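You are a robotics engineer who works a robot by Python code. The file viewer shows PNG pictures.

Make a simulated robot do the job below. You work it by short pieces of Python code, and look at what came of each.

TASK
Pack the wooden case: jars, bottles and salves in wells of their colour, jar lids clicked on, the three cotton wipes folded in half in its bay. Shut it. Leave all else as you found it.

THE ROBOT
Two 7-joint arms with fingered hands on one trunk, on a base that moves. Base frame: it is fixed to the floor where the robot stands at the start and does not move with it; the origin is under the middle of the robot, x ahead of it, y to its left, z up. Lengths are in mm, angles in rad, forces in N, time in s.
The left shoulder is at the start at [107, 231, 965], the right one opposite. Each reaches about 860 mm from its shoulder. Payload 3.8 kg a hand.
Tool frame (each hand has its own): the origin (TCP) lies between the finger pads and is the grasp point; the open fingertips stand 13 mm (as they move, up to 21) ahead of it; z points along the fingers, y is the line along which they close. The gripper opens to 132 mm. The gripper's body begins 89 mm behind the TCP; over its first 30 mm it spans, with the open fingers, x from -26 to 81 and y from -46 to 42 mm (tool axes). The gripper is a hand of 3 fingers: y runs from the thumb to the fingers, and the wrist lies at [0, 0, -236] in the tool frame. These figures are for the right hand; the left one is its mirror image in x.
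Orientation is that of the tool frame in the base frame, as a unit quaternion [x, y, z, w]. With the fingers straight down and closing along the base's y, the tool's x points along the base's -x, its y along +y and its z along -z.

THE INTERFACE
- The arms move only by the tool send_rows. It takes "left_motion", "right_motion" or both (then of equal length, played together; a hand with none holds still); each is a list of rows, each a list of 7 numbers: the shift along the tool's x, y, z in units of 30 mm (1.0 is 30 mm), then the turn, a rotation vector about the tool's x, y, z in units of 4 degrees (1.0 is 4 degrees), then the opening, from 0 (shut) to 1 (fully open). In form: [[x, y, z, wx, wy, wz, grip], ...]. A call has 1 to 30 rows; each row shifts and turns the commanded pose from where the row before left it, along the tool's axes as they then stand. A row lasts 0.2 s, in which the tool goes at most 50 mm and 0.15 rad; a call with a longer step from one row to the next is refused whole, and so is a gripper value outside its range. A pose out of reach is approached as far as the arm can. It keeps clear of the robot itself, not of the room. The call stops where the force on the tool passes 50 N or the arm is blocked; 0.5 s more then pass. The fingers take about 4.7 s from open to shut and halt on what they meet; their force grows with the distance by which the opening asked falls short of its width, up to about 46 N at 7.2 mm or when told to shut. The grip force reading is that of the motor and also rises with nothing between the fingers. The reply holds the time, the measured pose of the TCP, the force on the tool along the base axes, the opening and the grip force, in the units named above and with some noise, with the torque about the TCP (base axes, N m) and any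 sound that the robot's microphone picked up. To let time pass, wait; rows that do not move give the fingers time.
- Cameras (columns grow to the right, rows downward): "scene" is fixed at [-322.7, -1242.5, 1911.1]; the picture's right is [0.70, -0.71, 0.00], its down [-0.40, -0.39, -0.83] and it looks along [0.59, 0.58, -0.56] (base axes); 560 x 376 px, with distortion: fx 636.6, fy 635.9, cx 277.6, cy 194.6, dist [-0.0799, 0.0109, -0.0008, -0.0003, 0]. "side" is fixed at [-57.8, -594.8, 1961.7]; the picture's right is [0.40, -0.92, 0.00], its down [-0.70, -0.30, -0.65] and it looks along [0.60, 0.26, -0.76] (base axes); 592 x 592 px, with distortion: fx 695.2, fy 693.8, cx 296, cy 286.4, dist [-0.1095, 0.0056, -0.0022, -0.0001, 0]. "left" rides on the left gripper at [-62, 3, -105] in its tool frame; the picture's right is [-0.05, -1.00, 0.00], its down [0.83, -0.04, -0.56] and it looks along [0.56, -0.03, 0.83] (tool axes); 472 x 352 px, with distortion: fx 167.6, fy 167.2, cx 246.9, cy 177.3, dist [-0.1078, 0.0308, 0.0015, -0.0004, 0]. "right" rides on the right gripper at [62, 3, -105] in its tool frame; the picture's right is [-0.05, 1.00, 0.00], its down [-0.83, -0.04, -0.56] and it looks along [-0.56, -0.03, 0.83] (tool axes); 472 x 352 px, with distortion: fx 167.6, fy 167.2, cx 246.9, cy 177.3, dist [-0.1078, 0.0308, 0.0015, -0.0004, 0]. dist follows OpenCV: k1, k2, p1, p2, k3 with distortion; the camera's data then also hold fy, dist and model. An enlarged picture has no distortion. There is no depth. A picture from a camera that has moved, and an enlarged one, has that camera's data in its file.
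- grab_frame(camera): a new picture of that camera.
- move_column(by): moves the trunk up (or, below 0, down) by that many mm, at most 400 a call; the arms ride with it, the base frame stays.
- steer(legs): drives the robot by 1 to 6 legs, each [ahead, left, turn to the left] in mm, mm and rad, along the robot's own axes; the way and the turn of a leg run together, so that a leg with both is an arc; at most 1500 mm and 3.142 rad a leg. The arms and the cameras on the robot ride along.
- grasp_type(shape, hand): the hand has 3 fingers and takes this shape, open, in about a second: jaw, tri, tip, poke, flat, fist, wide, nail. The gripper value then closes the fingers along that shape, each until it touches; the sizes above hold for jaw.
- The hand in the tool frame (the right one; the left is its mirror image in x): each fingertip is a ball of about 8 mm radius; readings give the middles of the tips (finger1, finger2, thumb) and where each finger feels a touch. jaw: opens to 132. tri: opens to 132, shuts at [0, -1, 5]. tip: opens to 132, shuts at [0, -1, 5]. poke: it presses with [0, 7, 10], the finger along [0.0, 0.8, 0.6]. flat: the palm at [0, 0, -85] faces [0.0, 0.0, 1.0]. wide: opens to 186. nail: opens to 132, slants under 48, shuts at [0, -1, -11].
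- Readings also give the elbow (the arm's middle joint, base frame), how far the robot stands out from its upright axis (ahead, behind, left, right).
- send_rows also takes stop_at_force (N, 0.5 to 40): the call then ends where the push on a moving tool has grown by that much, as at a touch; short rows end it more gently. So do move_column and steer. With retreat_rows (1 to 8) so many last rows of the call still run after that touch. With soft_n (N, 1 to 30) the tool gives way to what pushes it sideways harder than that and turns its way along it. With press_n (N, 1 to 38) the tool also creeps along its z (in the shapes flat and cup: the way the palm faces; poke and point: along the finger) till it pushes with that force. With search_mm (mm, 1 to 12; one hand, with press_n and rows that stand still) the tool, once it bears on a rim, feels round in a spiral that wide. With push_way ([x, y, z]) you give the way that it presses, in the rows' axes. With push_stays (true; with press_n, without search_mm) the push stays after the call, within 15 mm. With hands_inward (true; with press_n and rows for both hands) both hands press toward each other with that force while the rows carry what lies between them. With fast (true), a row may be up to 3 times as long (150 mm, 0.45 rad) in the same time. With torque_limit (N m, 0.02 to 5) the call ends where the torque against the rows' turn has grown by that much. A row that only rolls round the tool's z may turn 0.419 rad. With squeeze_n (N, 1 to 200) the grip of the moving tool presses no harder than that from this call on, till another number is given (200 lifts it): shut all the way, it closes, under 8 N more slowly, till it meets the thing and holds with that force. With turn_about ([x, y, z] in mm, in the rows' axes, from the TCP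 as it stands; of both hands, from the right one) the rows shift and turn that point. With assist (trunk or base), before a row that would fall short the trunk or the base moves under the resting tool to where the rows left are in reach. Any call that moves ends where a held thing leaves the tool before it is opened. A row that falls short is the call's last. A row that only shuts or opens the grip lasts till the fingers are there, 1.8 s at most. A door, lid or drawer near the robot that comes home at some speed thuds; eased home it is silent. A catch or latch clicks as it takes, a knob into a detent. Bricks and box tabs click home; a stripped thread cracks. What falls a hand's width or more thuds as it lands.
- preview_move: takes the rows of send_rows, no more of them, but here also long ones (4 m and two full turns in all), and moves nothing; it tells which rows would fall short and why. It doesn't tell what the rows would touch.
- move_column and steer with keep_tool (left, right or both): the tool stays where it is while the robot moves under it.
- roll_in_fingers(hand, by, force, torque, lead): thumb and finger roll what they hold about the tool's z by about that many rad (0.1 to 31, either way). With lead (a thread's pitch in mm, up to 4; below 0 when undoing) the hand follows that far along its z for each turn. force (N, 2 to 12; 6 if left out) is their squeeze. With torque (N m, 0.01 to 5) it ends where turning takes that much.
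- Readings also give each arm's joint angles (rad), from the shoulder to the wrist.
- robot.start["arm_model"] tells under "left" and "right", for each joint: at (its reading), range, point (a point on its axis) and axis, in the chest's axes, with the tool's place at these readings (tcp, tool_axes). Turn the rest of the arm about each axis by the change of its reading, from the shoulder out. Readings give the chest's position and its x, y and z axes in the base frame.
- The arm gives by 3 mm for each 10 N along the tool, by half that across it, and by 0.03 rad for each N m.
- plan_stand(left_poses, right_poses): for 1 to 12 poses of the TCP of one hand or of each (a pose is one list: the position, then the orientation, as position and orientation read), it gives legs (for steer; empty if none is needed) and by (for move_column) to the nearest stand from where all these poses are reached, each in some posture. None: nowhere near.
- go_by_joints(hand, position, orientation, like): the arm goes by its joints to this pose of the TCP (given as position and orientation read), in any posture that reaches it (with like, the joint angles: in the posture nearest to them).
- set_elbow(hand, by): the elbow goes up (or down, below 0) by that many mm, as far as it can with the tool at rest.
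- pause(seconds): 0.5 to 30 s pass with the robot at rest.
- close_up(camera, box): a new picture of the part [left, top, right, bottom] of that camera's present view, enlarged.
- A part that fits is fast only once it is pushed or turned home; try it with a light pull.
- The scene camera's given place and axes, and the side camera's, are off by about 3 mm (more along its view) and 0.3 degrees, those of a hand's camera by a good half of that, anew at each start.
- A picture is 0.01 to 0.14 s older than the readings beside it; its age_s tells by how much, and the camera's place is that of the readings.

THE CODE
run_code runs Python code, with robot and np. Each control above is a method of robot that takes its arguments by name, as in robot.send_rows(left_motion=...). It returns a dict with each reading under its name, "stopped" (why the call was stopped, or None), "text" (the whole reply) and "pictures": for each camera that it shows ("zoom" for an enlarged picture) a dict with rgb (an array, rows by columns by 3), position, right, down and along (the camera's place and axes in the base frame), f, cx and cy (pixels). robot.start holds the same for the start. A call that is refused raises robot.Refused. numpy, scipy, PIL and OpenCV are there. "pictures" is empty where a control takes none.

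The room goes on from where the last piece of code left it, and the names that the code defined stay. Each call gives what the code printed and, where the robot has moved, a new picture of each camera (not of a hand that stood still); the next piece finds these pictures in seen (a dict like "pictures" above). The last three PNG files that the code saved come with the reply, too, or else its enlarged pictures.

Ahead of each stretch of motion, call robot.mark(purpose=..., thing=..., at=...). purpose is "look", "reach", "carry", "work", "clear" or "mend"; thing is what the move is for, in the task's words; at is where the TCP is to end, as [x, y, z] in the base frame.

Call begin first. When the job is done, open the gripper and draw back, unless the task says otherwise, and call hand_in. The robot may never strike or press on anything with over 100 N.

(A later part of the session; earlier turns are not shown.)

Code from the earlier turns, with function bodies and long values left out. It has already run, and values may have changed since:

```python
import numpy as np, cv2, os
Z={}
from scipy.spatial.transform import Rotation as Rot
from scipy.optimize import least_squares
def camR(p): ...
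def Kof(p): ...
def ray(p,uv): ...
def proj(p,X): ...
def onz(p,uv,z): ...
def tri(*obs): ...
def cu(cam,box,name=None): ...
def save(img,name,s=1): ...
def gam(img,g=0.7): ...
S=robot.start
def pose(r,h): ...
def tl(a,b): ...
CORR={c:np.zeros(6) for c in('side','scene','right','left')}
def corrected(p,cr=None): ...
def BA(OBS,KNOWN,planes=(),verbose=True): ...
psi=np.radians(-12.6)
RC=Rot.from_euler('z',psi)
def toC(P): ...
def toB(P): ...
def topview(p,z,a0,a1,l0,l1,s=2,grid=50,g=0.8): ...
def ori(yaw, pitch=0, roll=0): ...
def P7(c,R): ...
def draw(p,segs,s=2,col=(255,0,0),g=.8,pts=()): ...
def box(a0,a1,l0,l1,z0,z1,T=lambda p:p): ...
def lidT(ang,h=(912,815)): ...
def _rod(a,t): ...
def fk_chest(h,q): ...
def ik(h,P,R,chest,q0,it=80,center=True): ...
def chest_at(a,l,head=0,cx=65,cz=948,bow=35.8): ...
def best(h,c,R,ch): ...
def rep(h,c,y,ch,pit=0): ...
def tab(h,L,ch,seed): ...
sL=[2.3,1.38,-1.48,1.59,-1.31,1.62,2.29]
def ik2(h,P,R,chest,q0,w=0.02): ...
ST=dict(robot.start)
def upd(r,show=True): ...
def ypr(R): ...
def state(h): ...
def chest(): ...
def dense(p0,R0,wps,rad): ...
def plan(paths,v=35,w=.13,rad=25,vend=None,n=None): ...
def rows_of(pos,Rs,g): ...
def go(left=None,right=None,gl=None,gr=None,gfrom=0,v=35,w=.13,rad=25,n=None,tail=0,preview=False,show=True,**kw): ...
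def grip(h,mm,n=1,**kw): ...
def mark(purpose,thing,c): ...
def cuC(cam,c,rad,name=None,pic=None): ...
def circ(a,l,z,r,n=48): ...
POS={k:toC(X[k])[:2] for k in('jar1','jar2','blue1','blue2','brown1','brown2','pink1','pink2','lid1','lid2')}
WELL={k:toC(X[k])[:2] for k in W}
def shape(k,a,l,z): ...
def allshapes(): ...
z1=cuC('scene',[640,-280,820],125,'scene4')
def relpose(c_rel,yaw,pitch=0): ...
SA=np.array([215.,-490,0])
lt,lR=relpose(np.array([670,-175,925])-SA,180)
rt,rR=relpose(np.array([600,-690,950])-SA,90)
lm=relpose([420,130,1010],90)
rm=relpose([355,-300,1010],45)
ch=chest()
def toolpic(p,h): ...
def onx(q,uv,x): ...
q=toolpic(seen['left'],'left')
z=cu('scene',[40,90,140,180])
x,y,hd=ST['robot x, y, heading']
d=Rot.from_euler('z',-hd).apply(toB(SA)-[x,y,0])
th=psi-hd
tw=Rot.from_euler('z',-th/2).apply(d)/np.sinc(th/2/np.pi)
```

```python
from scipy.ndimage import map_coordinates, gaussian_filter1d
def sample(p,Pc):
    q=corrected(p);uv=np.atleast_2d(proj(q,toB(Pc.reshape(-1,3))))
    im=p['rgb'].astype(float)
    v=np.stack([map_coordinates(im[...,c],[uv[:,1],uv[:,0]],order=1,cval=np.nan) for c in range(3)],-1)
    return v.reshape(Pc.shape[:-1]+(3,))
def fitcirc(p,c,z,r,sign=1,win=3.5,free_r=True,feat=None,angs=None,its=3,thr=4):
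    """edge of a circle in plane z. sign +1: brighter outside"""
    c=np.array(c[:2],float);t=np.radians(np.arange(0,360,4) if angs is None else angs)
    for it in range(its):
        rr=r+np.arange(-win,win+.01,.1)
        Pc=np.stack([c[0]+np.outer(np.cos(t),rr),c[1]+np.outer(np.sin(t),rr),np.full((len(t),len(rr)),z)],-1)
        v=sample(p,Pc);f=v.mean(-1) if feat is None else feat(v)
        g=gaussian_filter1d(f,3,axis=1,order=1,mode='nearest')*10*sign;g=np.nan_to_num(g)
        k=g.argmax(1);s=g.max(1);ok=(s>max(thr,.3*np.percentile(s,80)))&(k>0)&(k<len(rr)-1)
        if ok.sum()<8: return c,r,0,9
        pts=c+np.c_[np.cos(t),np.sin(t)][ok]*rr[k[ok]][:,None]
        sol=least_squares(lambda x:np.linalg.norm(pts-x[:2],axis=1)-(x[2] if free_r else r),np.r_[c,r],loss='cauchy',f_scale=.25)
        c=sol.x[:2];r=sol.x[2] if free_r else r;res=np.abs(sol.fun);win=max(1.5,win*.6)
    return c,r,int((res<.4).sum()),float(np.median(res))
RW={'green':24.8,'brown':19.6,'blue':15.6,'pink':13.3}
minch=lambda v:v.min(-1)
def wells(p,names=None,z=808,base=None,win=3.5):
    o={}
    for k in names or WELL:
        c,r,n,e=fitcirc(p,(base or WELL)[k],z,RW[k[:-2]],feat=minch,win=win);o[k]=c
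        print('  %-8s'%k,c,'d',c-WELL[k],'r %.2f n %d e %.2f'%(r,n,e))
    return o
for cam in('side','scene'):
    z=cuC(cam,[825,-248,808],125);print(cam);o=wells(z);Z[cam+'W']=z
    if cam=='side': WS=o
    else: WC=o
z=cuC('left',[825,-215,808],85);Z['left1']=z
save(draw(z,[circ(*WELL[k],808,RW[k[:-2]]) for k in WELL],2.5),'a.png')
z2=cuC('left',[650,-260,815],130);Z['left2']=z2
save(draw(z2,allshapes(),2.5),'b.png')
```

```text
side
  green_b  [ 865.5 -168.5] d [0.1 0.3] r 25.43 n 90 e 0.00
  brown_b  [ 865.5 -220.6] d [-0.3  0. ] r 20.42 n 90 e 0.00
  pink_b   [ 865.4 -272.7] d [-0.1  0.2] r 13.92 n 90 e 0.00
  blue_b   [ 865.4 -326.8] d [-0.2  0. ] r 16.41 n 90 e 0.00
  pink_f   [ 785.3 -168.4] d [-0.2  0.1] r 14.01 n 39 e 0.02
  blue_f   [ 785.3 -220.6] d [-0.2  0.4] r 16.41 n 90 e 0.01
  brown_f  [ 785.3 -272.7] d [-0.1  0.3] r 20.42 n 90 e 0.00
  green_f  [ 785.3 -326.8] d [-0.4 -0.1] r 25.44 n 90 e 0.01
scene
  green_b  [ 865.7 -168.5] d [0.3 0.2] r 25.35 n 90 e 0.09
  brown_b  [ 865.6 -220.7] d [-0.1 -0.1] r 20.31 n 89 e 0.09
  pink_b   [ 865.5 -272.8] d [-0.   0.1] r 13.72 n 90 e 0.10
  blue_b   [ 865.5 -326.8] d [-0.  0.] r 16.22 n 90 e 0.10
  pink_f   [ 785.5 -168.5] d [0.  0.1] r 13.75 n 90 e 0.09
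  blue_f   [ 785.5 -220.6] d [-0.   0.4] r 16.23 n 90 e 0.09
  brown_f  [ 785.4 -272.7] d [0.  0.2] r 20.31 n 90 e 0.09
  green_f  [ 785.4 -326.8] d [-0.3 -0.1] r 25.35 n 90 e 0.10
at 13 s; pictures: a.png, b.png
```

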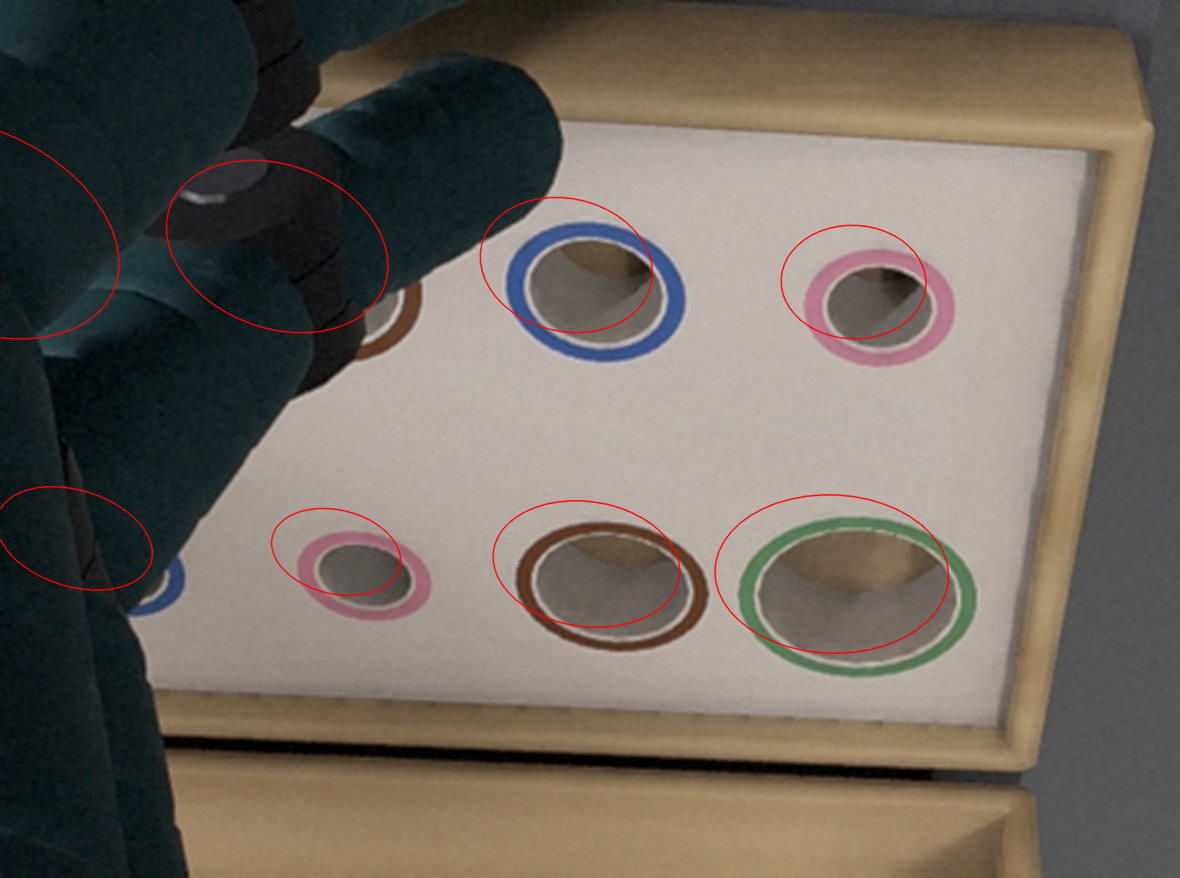

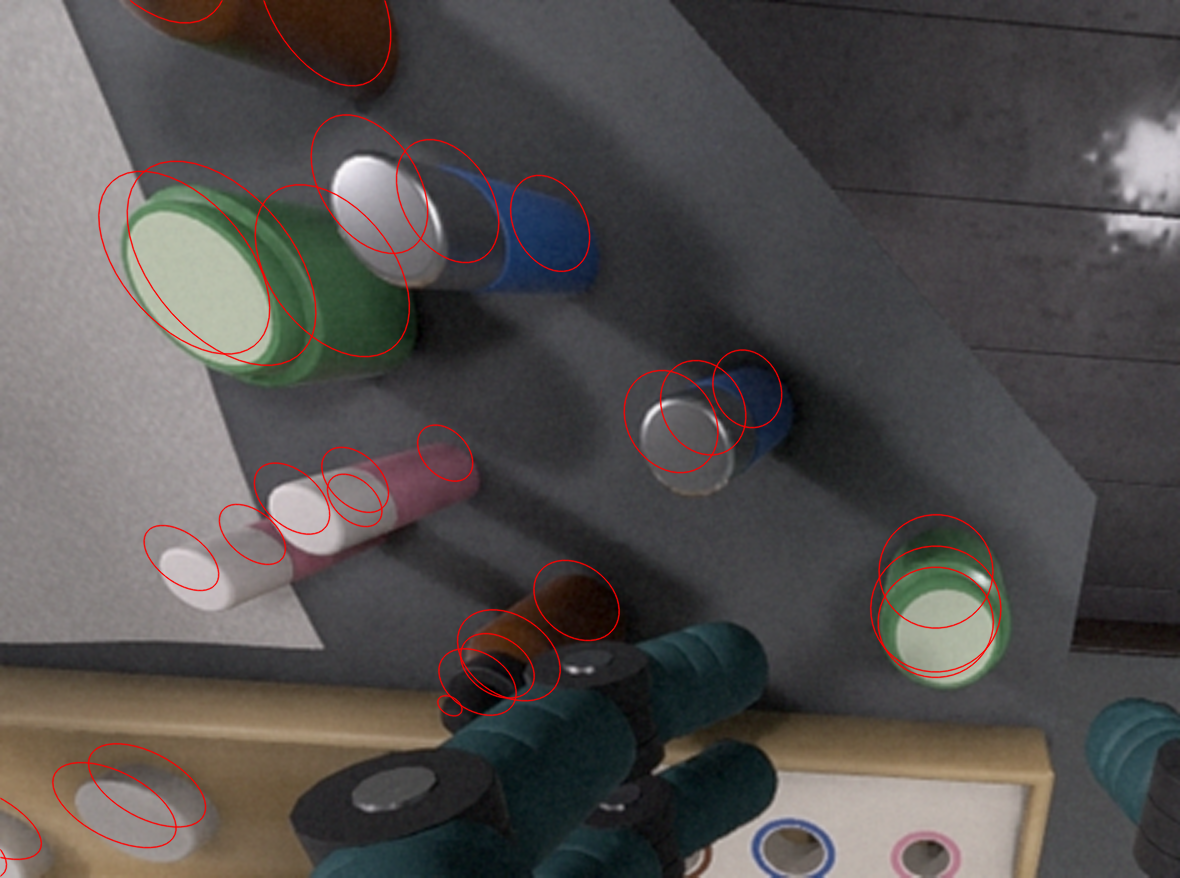

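```python
RW={'green':25.4,'brown':20.4,'blue':16.4,'pink':13.9}
for k in WELL: WELL[k]=(WS[k]+WC[k])/2
_corr0=corrected
def corrected(p,cr=None):
    q=_corr0(p,cr)
    if 'dw' in p:   # world correction: shift (case axes) and small turn about the camera
        q['position']=q['position']+toB(p['dw'][:3]);Rr=Rot.from_rotvec(toB(p['dw'][3:]))
        for k in('right','down','along'): q[k]=Rr.apply(q[k])
    return q
def ringpts(p,k,win=3,z=808):
    c,r,n,e=fitcirc(p,WELL[k],z,RW[k[:-2]],feat=minch,win=win,free_r=False)
    t=np.radians(np.arange(0,360,6));rr=r+np.arange(-1.2,1.21,.05)
    Pc=np.stack([c[0]+np.outer(np.cos(t),rr),c[1]+np.outer(np.sin(t),rr),np.full((len(t),len(rr)),z)],-1)
    g=np.nan_to_num(gaussian_filter1d(minch(sample(p,Pc)),5,axis=1,order=1,mode='nearest')*20);kk=g.argmax(1);s=g.max(1)
    ok=(s>max(6,.4*np.percentile(s,80)))&(kk>2)&(kk<len(rr)-3)
    if n<15 or ok.sum()<10: return None
    return proj(corrected(p),toB(Pc[np.arange(len(t)),kk][ok]))
def backz(q,uv,z):
    v=np.c_[(uv[:,0]-q['cx'])/q['f'],(uv[:,1]-q['cy'])/q['f'],np.ones(len(uv))]@camR(q)
    return toC(q['position']+v*((z-q['position'][2])/v[:,2])[:,None])
def pnp(ps,names=None,dw0=(0,0,0,0,0,0),sr=.003,verbose=True,z=808):
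    ps=ps if isinstance(ps,list) else [ps];dw=np.array(dw0,float)
    for it in range(2):
        obs=[]
        for p in ps:
            p['dw']=dw
            for k in names or WELL:
                uv=ringpts(p,k,3 if it==0 else 1.5)
                if uv is not None: obs.append((p,k,uv))
        def f(x):
            r=[]
            for p in ps: p['dw']=x*[1,1,1,1e-3,1e-3,1e-3]
            for p,k,uv in obs: r+=list((np.linalg.norm(backz(corrected(p),uv,z)[:,:2]-WELL[k],axis=1)-RW[k[:-2]])/.5)
            return np.r_[r,(x[:3]-np.array(dw0[:3]))/4,(x[3:]*1e-3-np.array(dw0[3:]))/sr]
        s=least_squares(f,dw*[1,1,1,1e3,1e3,1e3],loss='cauchy',f_scale=1);dw=s.x*[1,1,1,1e-3,1e-3,1e-3]
    for p in ps: p['dw']=dw
    if verbose: print('pnp',[(k,len(uv)) for p,k,uv in obs],'dw',dw[:3],np.degrees(dw[3:]).round(2).tolist(),'med %.2f'%np.median(np.abs(s.fun[:-6])*.5))
    return dw
CORR['left']=np.zeros(6)
dw=pnp(Z['left1'],dw0=[-6,-4,0,0,0,0])
Z['left2']['dw']=dw
save(draw(Z['left1'],[circ(*WELL[k],808,RW[k[:-2]]) for k in WELL],2.5),'a.png')
save(draw(Z['left2'],allshapes(),2.5),'b.png')
def tipcircles(p,h,r=8):
    P,R=pose(ST,h);q=dict(p);q.pop('dw',None);q=corrected(q);o=[]
    for t in ST[h+'_fingertips']:
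        c=P+R.apply(t);v=c-q['position'];d=np.linalg.norm(v);v/=d;e1=np.cross(v,[0,0,1.]);e1/=np.linalg.norm(e1);e2=np.cross(v,e1)
        th=np.linspace(0,2*np.pi,40);o.append(toC(c+r*(np.outer(np.cos(th),e1)+np.outer(np.sin(th),e2))))
    return o
z=cu('left',[170,115,330,215]);z['cam']='left';Z['left3']=z
save(draw(z,tipcircles(z,'left'),2.5,g=.6),'c.png')
```

```text
pnp [('green_b', 60), ('brown_b', 60), ('pink_b', 60), ('blue_b', 18), ('pink_f', 60), ('blue_f', 60), ('brown_f', 15)] dw [-3.5 -3.3 -1.3] [-0.06, 0.11, -0.4] med 0.07
at 13 s; pictures: a.png, b.png, c.png
```

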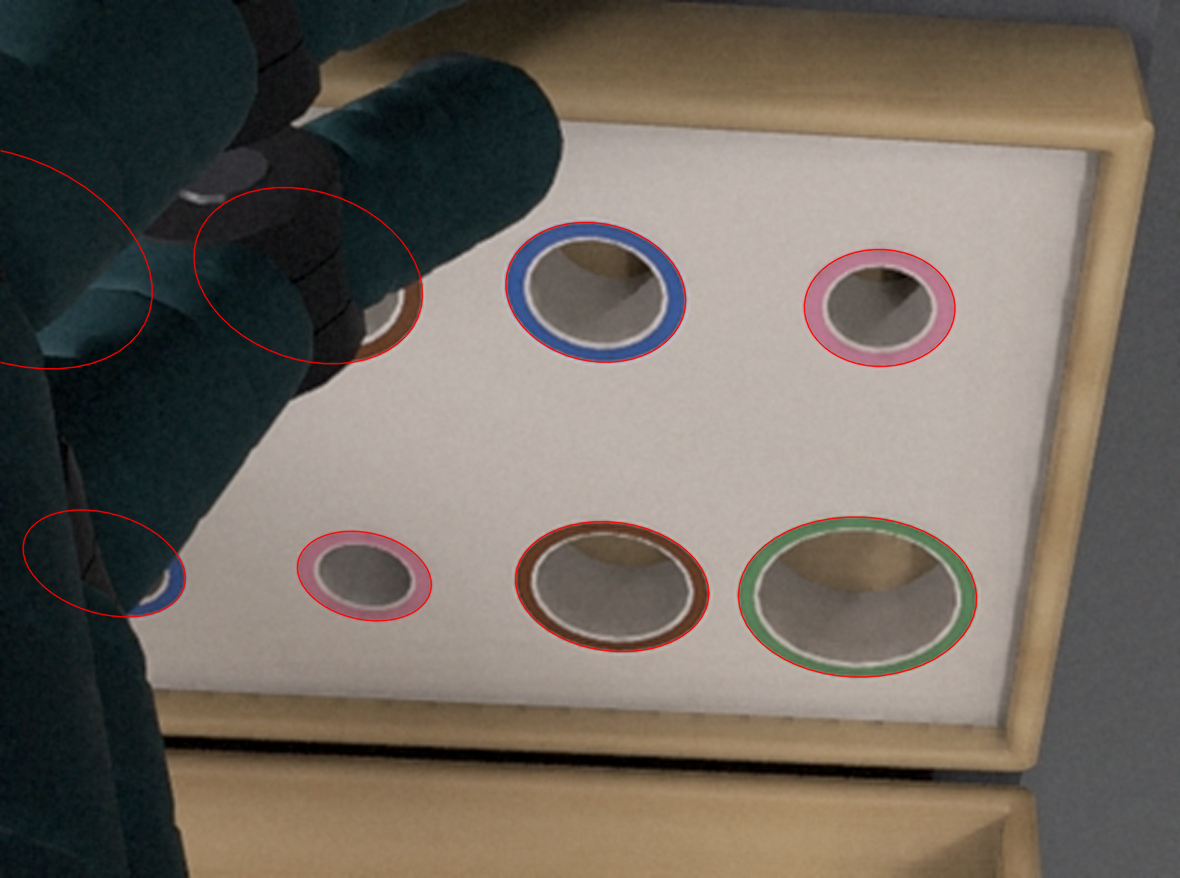

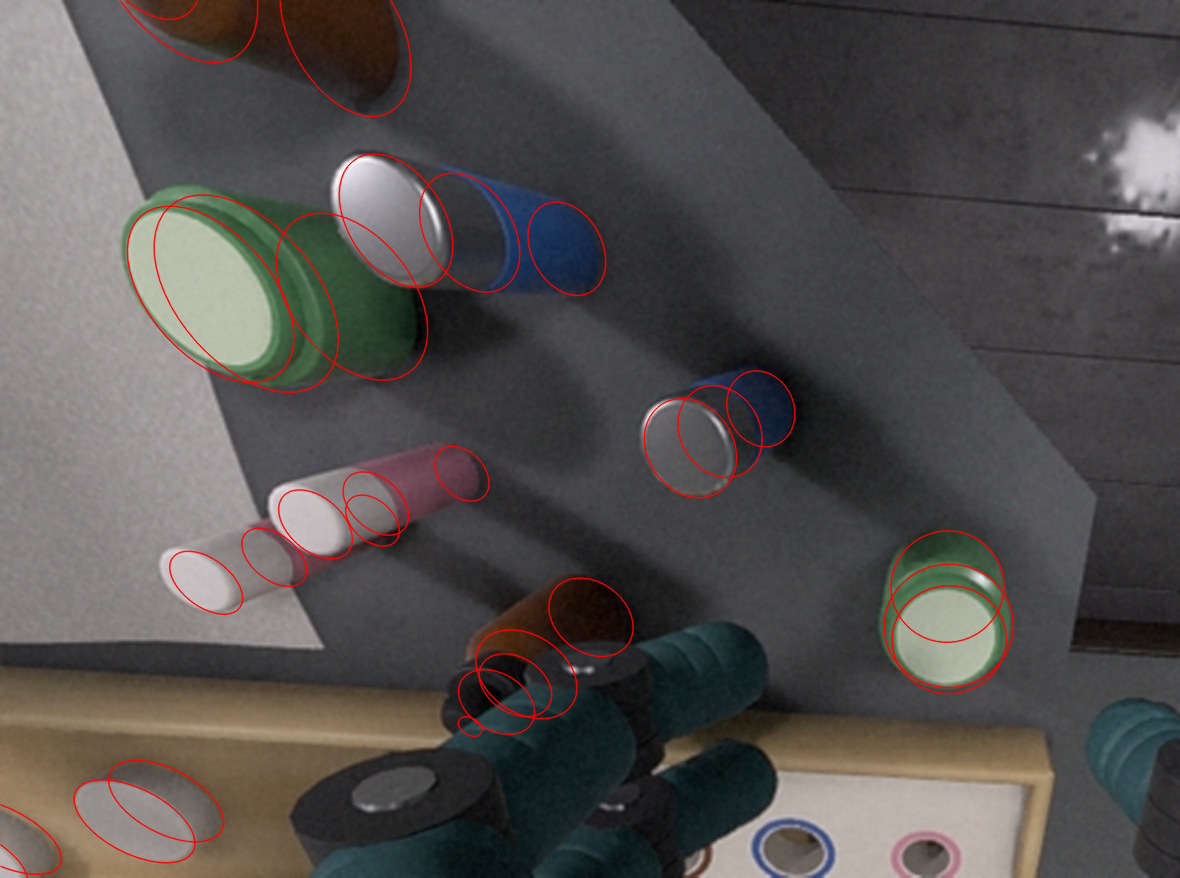

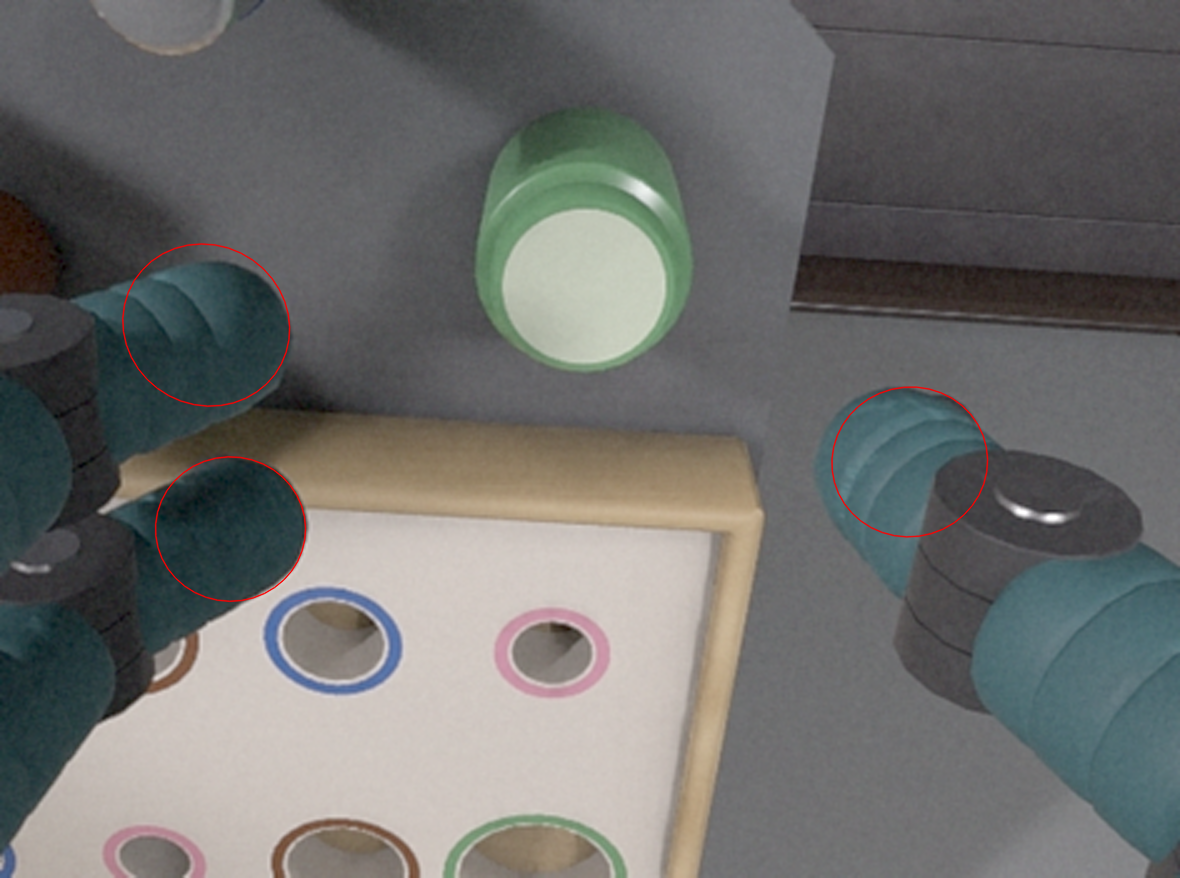

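```python
Z['left3']['dw']=dw
print(fitcirc(Z['left3'],POS['jar2'],826.5,14.7,sign=-1,feat=minch))
zs=cuC('side',[686,-167,815],45);print('side',fitcirc(zs,POS['jar2'],826.5,14.7,sign=-1,feat=minch))
zs=cuC('scene',[686,-167,815],45);print('scene',fitcirc(zs,POS['jar2'],826.5,14.7,sign=-1,feat=minch))
def offs(p,h):
    """world minus told at the TCP, from a solved hand picture"""
    P,R=pose(ST,h);d=toC(P-p['position']);return p['dw'][:3]+np.cross(p['dw'][3:],d)
OFF={'left':offs(Z['left1'],'left')};print(OFF)
def told(h,c): return np.array(c,float)-OFF[h]
def tcp_for(c,ztip,yaw,r,h='left'):
    yo=((r+8)-np.sqrt((r+8)**2-144))/2-.5
    yv=toC(ori(yaw).apply([0,1,0]));return told(h,np.r_[np.array(c[:2])-yv[:2]*yo,ztip+4.7])
```

```text
(array([ 685.4, -168.4]), np.float64(14.677522598159358), 90, 0.0020897286711596408)
side (array([ 685.6, -168. ]), np.float64(14.542161716942726), 88, 0.0032444423121313903)
scene (array([ 685.9, -167.3]), np.float64(14.542892806700637), 90, 0.004665987517961767)
{'left': array([-3.6, -3.9, -1.4])}
at 13 s; pictures: 039_zoom.png, 041_zoom.png
```

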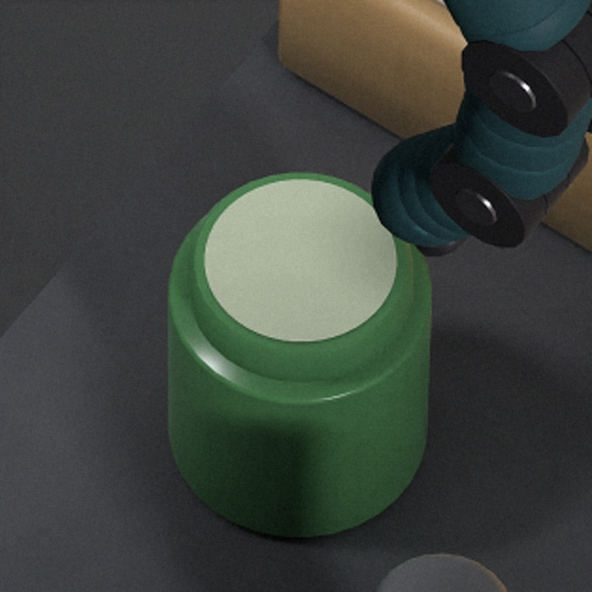

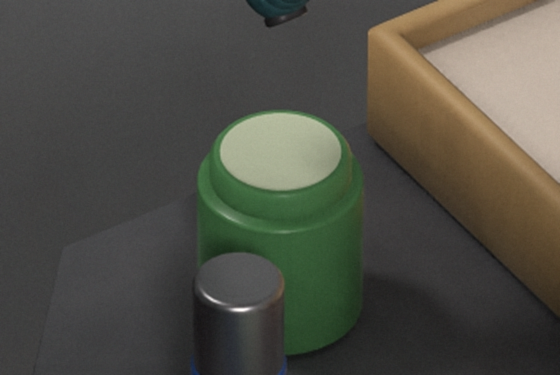

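```python
POS['jar2']=np.array([685.2,-168.4])
t=tcp_for(POS['jar2'],822.5,180,17);print(t)
mark('reach','jar',t)
r=go(left=[(t+[0,0,40],ori(180)),(t,ori(180))],v=[25,15],gl=50)
r=grip('left',0,2,squeeze_n=12)
print(r['text'])
```

```text
[ 688.8 -163.5  828.6]
t 14.8 stopped: None
   | left joints allow a turn about the tool's z of: [5.236, -0.698]
  left [ 689.  -163.7  828.3] ypr [179.7  -0.2   0.1] F [-0.  -0.4  0.3] w 49.1 gf 0.1 marg 0.52 q [2.39, 1.6, -1.98, 2.0, -1.35, 1.26, 2.33] el [ 464.7   12.5 1150.9]
t 16.6 stopped: None
   | left joints allow a turn about the tool's z of: [5.236, -0.698]
  left [ 689.1 -163.9  828.8] ypr [179.7  -0.1   0.1] F [ 0.3 -0.   2.5] w 31.8 gf 4.9 marg 0.52 q [2.39, 1.6, -1.98, 2.0, -1.35, 1.26, 2.33] el [ 464.7   12.5 1150.9]
     left_touch [[-9.4, 18.5, 7.6], [8.6, 17.4, 8.6], [0.2, -18.8, 8.0]]
time_s: 16.6
left_position: [636.7, -310.3, 828.8]
left_orientation: [0.994, -0.112, -0.001, -0.001]
left_wrist_force: [0.3, -0.1, 2.5]
left_mean force: [0.11, -0.08, 1.09]
left_torque: [0.09, 0.02, 0.0]
left_width: 31.8
left_grip_force: 4.9
left_shape: jaw
left_fingertips: [[-12.1, 24.1, 5.2], [12.6, 23.0, 4.9], [0.7, -25.1, 4.2]]
left_touch: [[-9.4, 18.5, 7.6], [8.6, 17.4, 8.6], [0.2, -18.8, 8.0]]
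left_joint angles: [2.391, 1.6, -1.981, 1.995, -1.347, 1.26, 2.334]
left_elbow: [456.2, -89.2, 1150.9]
right_position: [446.3, -803.4, 950.4]
right_orientation: [-0.63, 0.776, 0.0, 0.0]
right_wrist_force: [0.1, -0.1, 0.3]
right_mean force: [0.11, -0.18, 0.17]
right_torque: [0.02, 0.01, 0.0]
right_width: 49.5
right_grip_force: 0.2
right_shape: jaw
right_fingertips: [[12.3, 34.2, 5.0], [-11.8, 33.0, 5.4], [-0.3, -34.2, 2.8]]
right_joint angles: [0.007, 2.429, 0.834, 2.115, 2.258, -1.304, -2.128]
right_elbow: [228.0, -999.1, 1247.0]
left joints allow a turn about the tool's z of: [5.236, -0.698]
trunk travel left (down, up): [-342.0, 139.0]
robot x, y, heading: [112.2, -528.8, -0.203]
stands out: [520.0, 280.0, 580.0, 510.0]
chest position: [158.2, -538.3, 1041.4]
chest axes: [[0.8505, -0.1768, -0.4954], [0.2036, 0.9791, 0.0], [0.4851, -0.1009, 0.8686]]
at 17 s; pictures: scene, left, side
```

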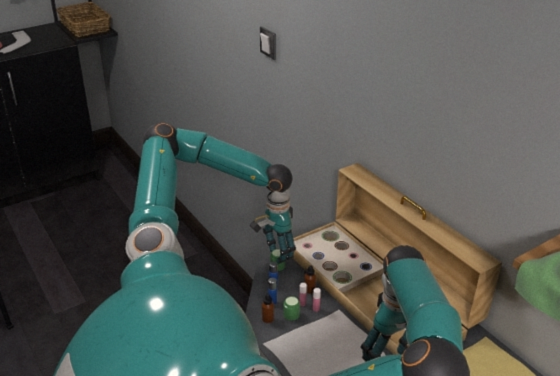

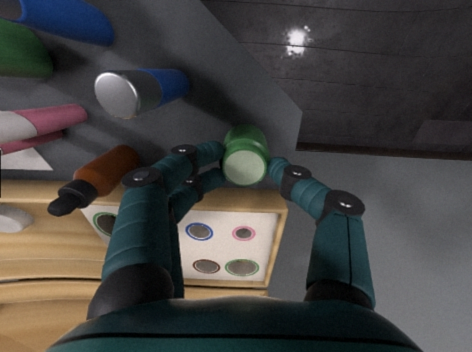

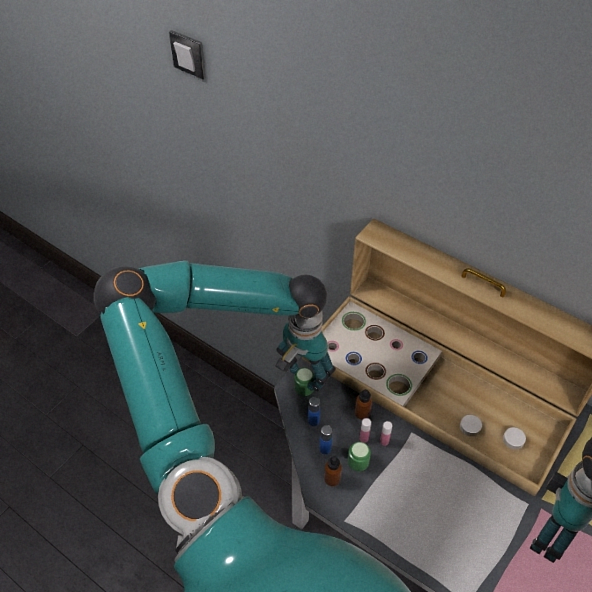

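```python
z=cuC('left',[825,-215,808],85);dw=pnp(z,dw0=[-3.5,-3.3,-1.3,0,0,-.007]);print(offs(z,'left'))
z=cu('left',[190,115,300,200]);z['cam']='left';z['dw']=dw
print(fitcirc(z,POS['jar2'],827.5,14.7,sign=-1,feat=minch))
save(draw(z,tipcircles(z,'left')[:0]+[circ(*POS['jar2'],zz,rr) for zz,rr in((778.5,20),(817,20),(827.5,17))],2.5,g=.7),'a.png')
zs=cuC('scene',[686,-167,820],45);save(gam(zs['rgb']),'b.png',2)
zs=cuC('side',[686,-167,820],45);save(gam(zs['rgb']),'c.png',1.5)
```

```text
pnp [('green_b', 60), ('brown_b', 60), ('pink_f', 60), ('blue_f', 60)] dw [-4.  -4.1 -0.8] [-0.38, 0.19, -0.4] med 0.06
[-4.4 -5.2 -1.1]
(array([ 685.4, -170.6]), np.float64(14.632736977473913), 90, 0.0010036597559448523)
at 17 s; pictures: a.png, b.png, c.png
```

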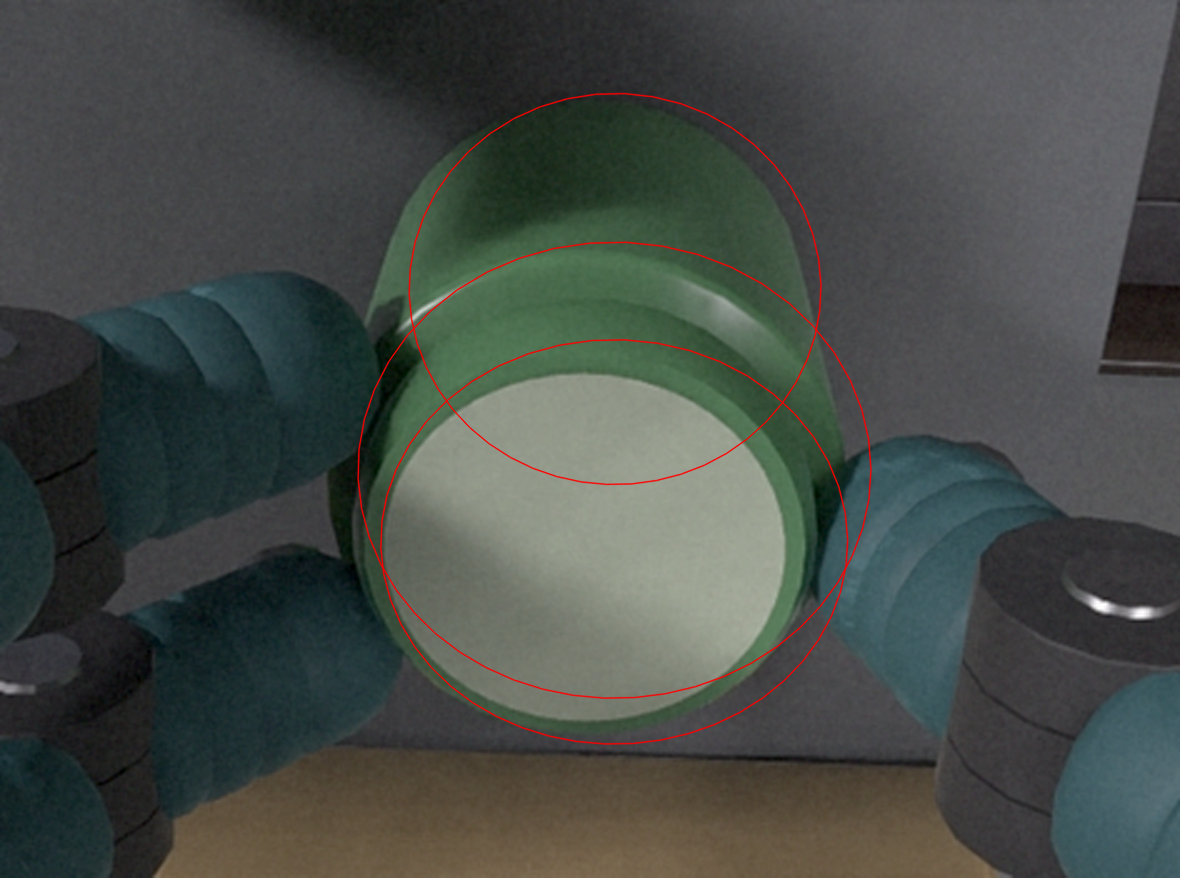

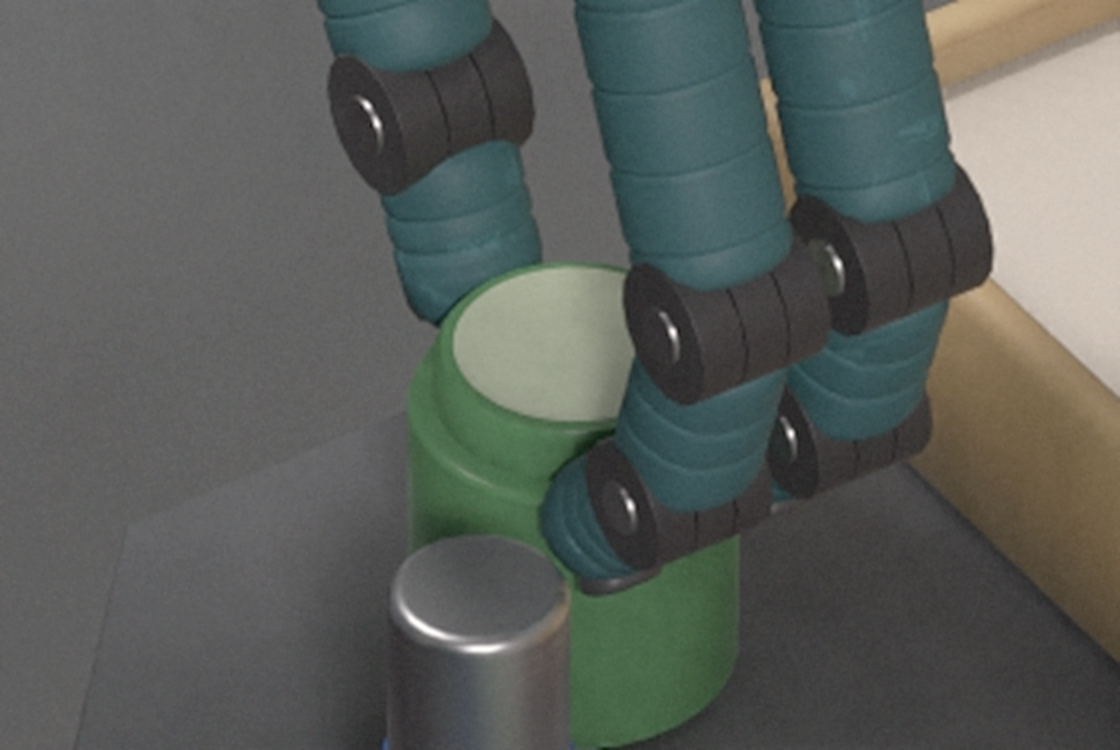

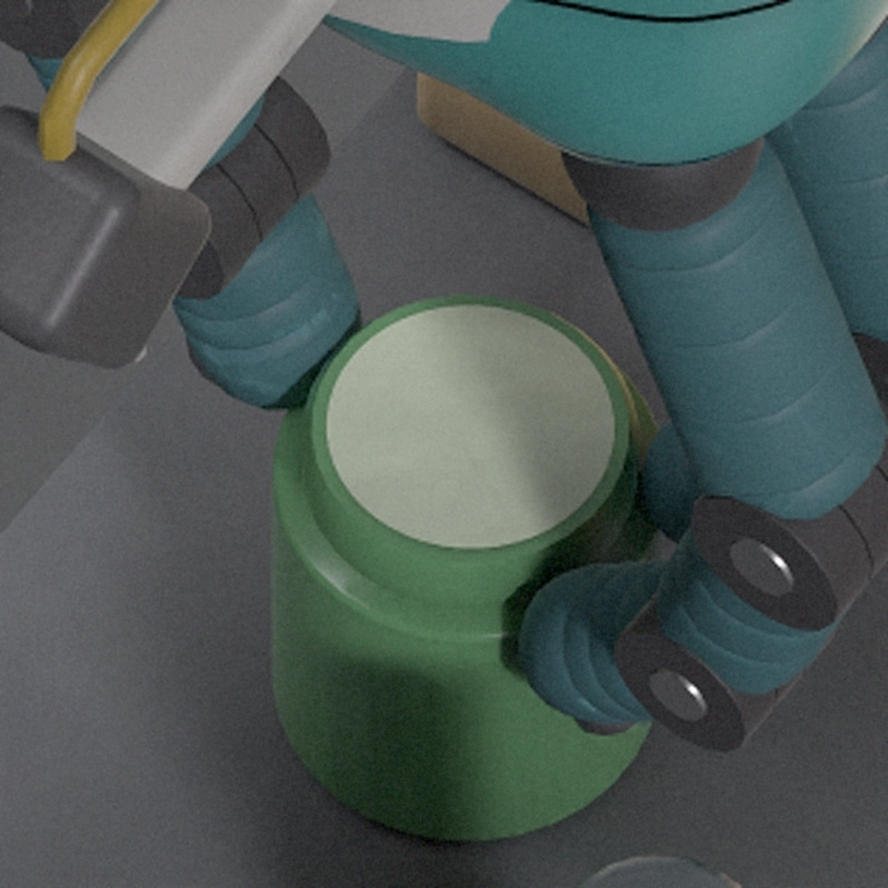

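```python
zs=cuC('side',[*WELL['green_f'],800],40)
for zf in(784,786,788,790):
    print(zf,fitcirc(zs,WELL['green_f'],zf,21.5,sign=1,feat=lambda v:v[...,2]-v[...,0]*.8,angs=np.arange(-30,80,2),free_r=False,thr=1))
print('mouth',fitcirc(zs,WELL['green_f'],808,21.3,sign=1,win=1.,feat=minch))
save(draw(zs,[circ(*WELL['green_f'],zz,21.5) for zz in(808,786)],1.6),'a.png')
zs=cuC('side',[806,-523,795],75,'sideL');zc=cuC('scene',[806,-523,795],55,'sceneL')
for k in('lid1','lid2'):
    for zz in(799,800,801,802):
        print(k,zz,fitcirc(zs,POS[k],zz,20,sign=-1,angs=np.arange(-50,110,2))[:2],fitcirc(zc,POS[k],zz,20,sign=-1,feat=minch,angs=np.arange(-30,130,2))[:2])
sh=sum([shape(k,*POS[k],786) for k in('lid1','lid2')],[])
save(draw(zs,sh,1.8),'b.png');save(draw(zc,sh,2),'c.png')
```

```text
784 (array([ 787.2, -326.3]), 21.5, 42, 0.09217388800285775)
786 (array([ 785.9, -326.8]), 21.5, 42, 0.09564322867310082)
788 (array([ 784.7, -327.3]), 21.5, 41, 0.09502892279882502)
790 (array([ 783.5, -327.8]), 21.5, 41, 0.07916553963708495)
mouth (array([ 784.9, -327.2]), np.float64(21.04737673243533), 80, 0.008718296114640367)
lid1 799 (array([ 794.8, -483.1]), np.float64(20.471628485374527)) (array([ 797.7, -489.3]), np.float64(26.889464348156512))
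lid1 800 (array([ 794.1, -483.2]), np.float64(20.459726379894327)) (array([ 795.9, -487.3]), np.float64(24.024931825739415))
lid1 801 (array([ 793.5, -483.3]), np.float64(20.452332806564595)) (array([  41632.9, -115216.9]), np.float64(121804.09464052375))
lid1 802 (array([ 792.9, -483.4]), np.float64(20.4294658504149)) (array([  56116.5, -161942. ]), np.float64(170692.20908602752))
lid2 799 (array([ 817.7, -563.9]), np.float64(20.562076898430178)) (array([ 983.4, -732.5]), np.float64(253.27075089260842))
lid2 800 (array([ 817.1, -563.9]), np.float64(20.546171686335448)) (array([ 962.3, -711.4]), np.float64(223.54365825821782))
lid2 801 (array([ 816.4, -564. ]), np.float64(20.528779484938553)) (array([ 926.7, -673.4]), np.float64(171.52769579037908))
lid2 802 (array([ 815.8, -564. ]), np.float64(20.501894766704904)) (array([ 937. , -686.1]), np.float64(187.9138861933196))
at 17 s; pictures: a.png, b.png, c.png
```

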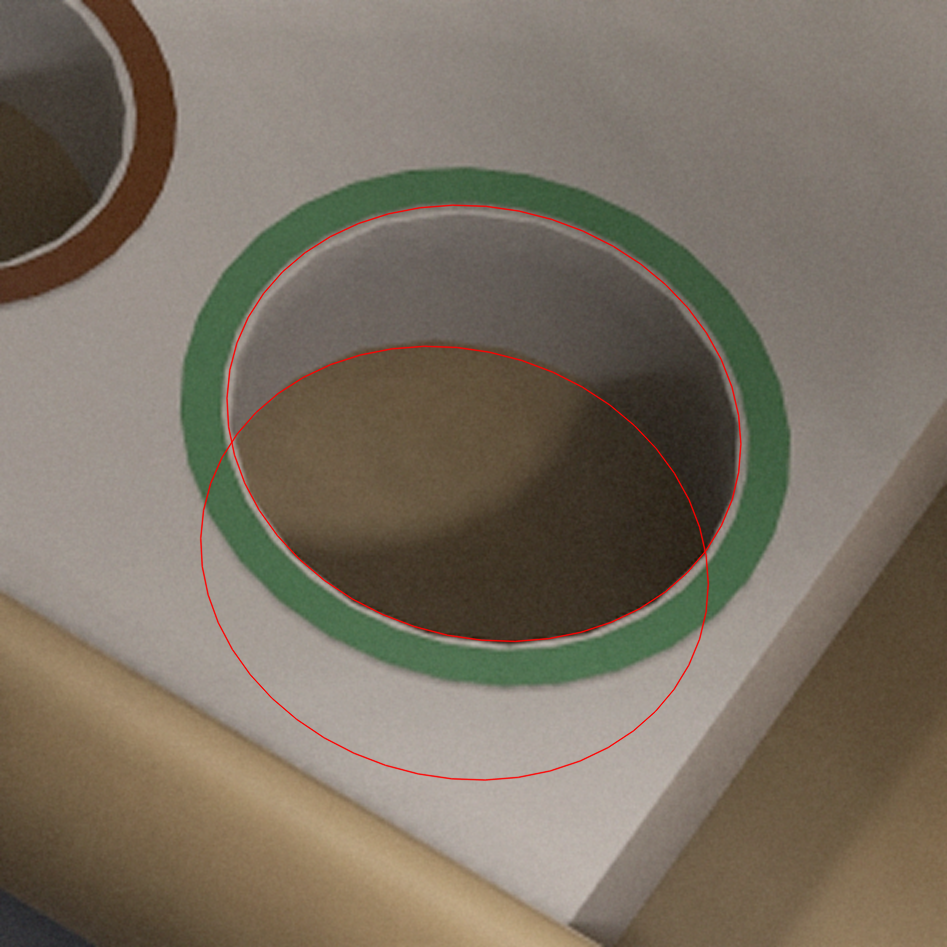

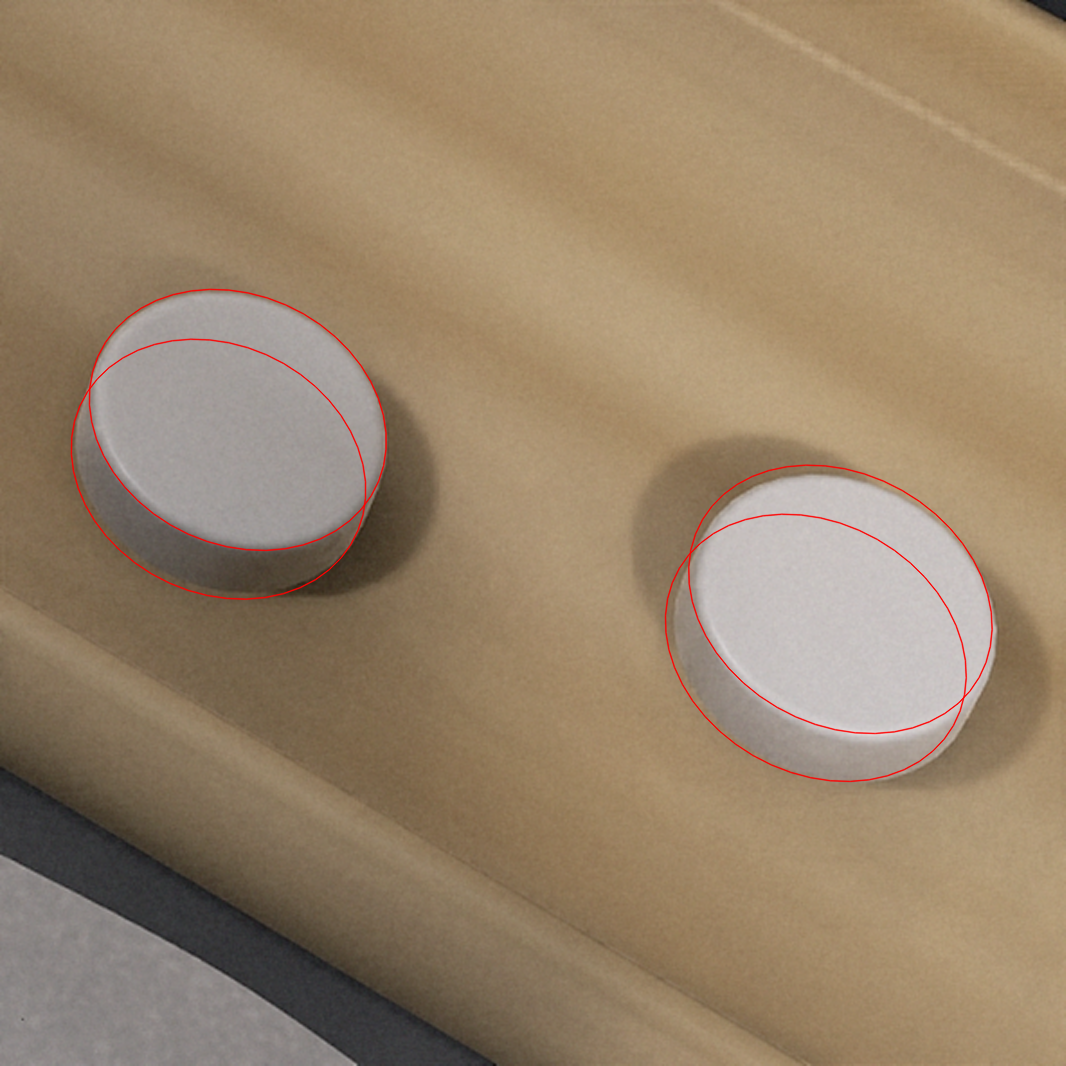

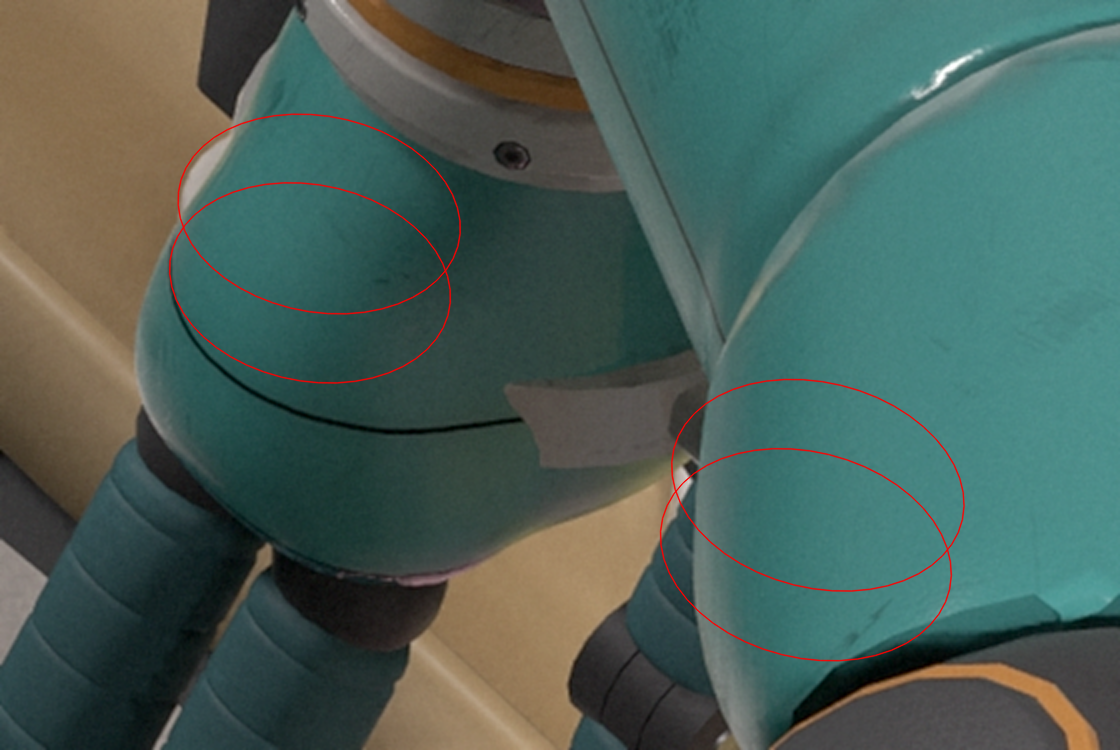

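```python
ZT=779.;ZF=787.
POS['lid1']=np.array([794.1,-483.2]);POS['lid2']=np.array([817.1,-563.9])
def cur(h): return toC(ST[h+'_position'])
t=cur('left')+[0,0,-7.3]
mark('mend','jar',t)
r=grip('left',44)
r=go(left=[(t,ori(180))],v=5)
r=grip('left',0,3,squeeze_n=12)
print(ST['left_fingertips'])
```

```text
t 17.7 stopped: None
   | left joints allow a turn about the tool's z of: [5.236, -0.698]
  left [ 688.8 -164.   828.1] ypr [179.7  -0.2   0.1] F [ 0.4 -0.2  0.4] w 42.8 gf 0.1 marg 0.52 q [2.39, 1.6, -1.98, 2.0, -1.35, 1.26, 2.34] el [ 464.7   12.5 1150.9]
t 18.5 stopped: None
   | left joints allow a turn about the tool's z of: [5.236, -0.698]
  left [ 689.1 -164.2  822.1] ypr [180.3   0.2  -0.1] F [ 0.2 -0.2  0.2] w 42.8 gf 0.0 marg 0.51 q [2.41, 1.59, -2.03, 2.0, -1.36, 1.22, 2.34] el [ 464.7   11.7 1153.1]
t 19.8 stopped: None
   | left joints allow a turn about the tool's z of: [5.236, -0.698]
  left [ 689.3 -164.   821.8] ypr [180.3   0.2  -0.1] F [-0.   0.1  0.1] w 32.8 gf 11.8 marg 0.51 q [2.41, 1.6, -2.03, 2.0, -1.36, 1.22, 2.34] el [ 464.7   11.7 1153.1]
     left_touch [[-10.1, 20.5, 4.9], [7.7, 19.0, 5.0], [0.1, -17.7, 3.7]]
[[-11.8, 24.4, 5.3], [12.9, 23.5, 5.0], [0.5, -23.9, 4.0]]
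at 20 s; pictures: scene, left, side
```

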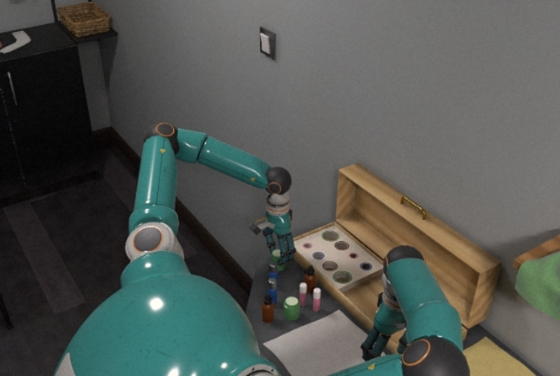

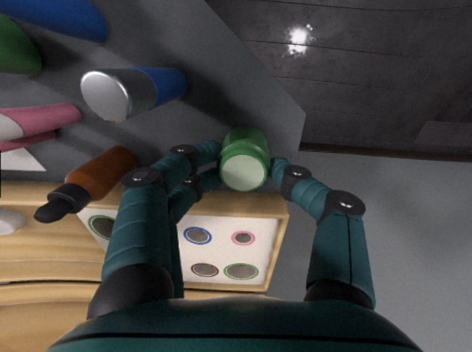

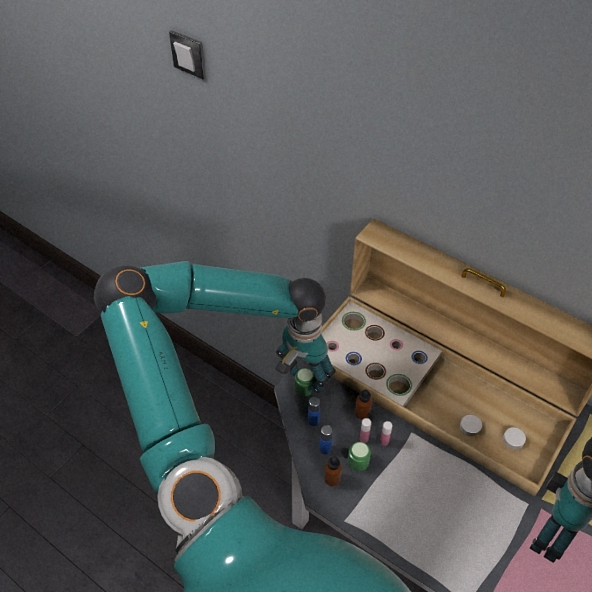

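```python
def Ttool(P,R): return lambda p: toC(P+R.apply(p))
T0=Ttool(*pose(S,'left'))
segs=box(30,44,-8,8,-134,-102,T0)+[T0(circ(0,0,-150,33)),T0(circ(0,0,-236,40))]
save(draw(Z['sideH'],segs,1.8),'a.png');save(draw(Z['sceneH'],segs,2.4),'b.png')
zs=cuC('side',[930,-190,985],75);zc=cuC('scene',[930,-190,985],60)
segs=box(914,984,-128,-646,817,989)
a1=draw(zs,segs,1.3);a2=draw(zc,segs,1.4);im=np.zeros((a1.shape[0],a1.shape[1]+a2.shape[1],3),np.uint8);im[:,:a1.shape[1]]=a1;im[:a2.shape[0],a1.shape[1]:]=a2;save(im,'c.png')
```

```text
at 20 s; pictures: a.png, b.png, c.png
```

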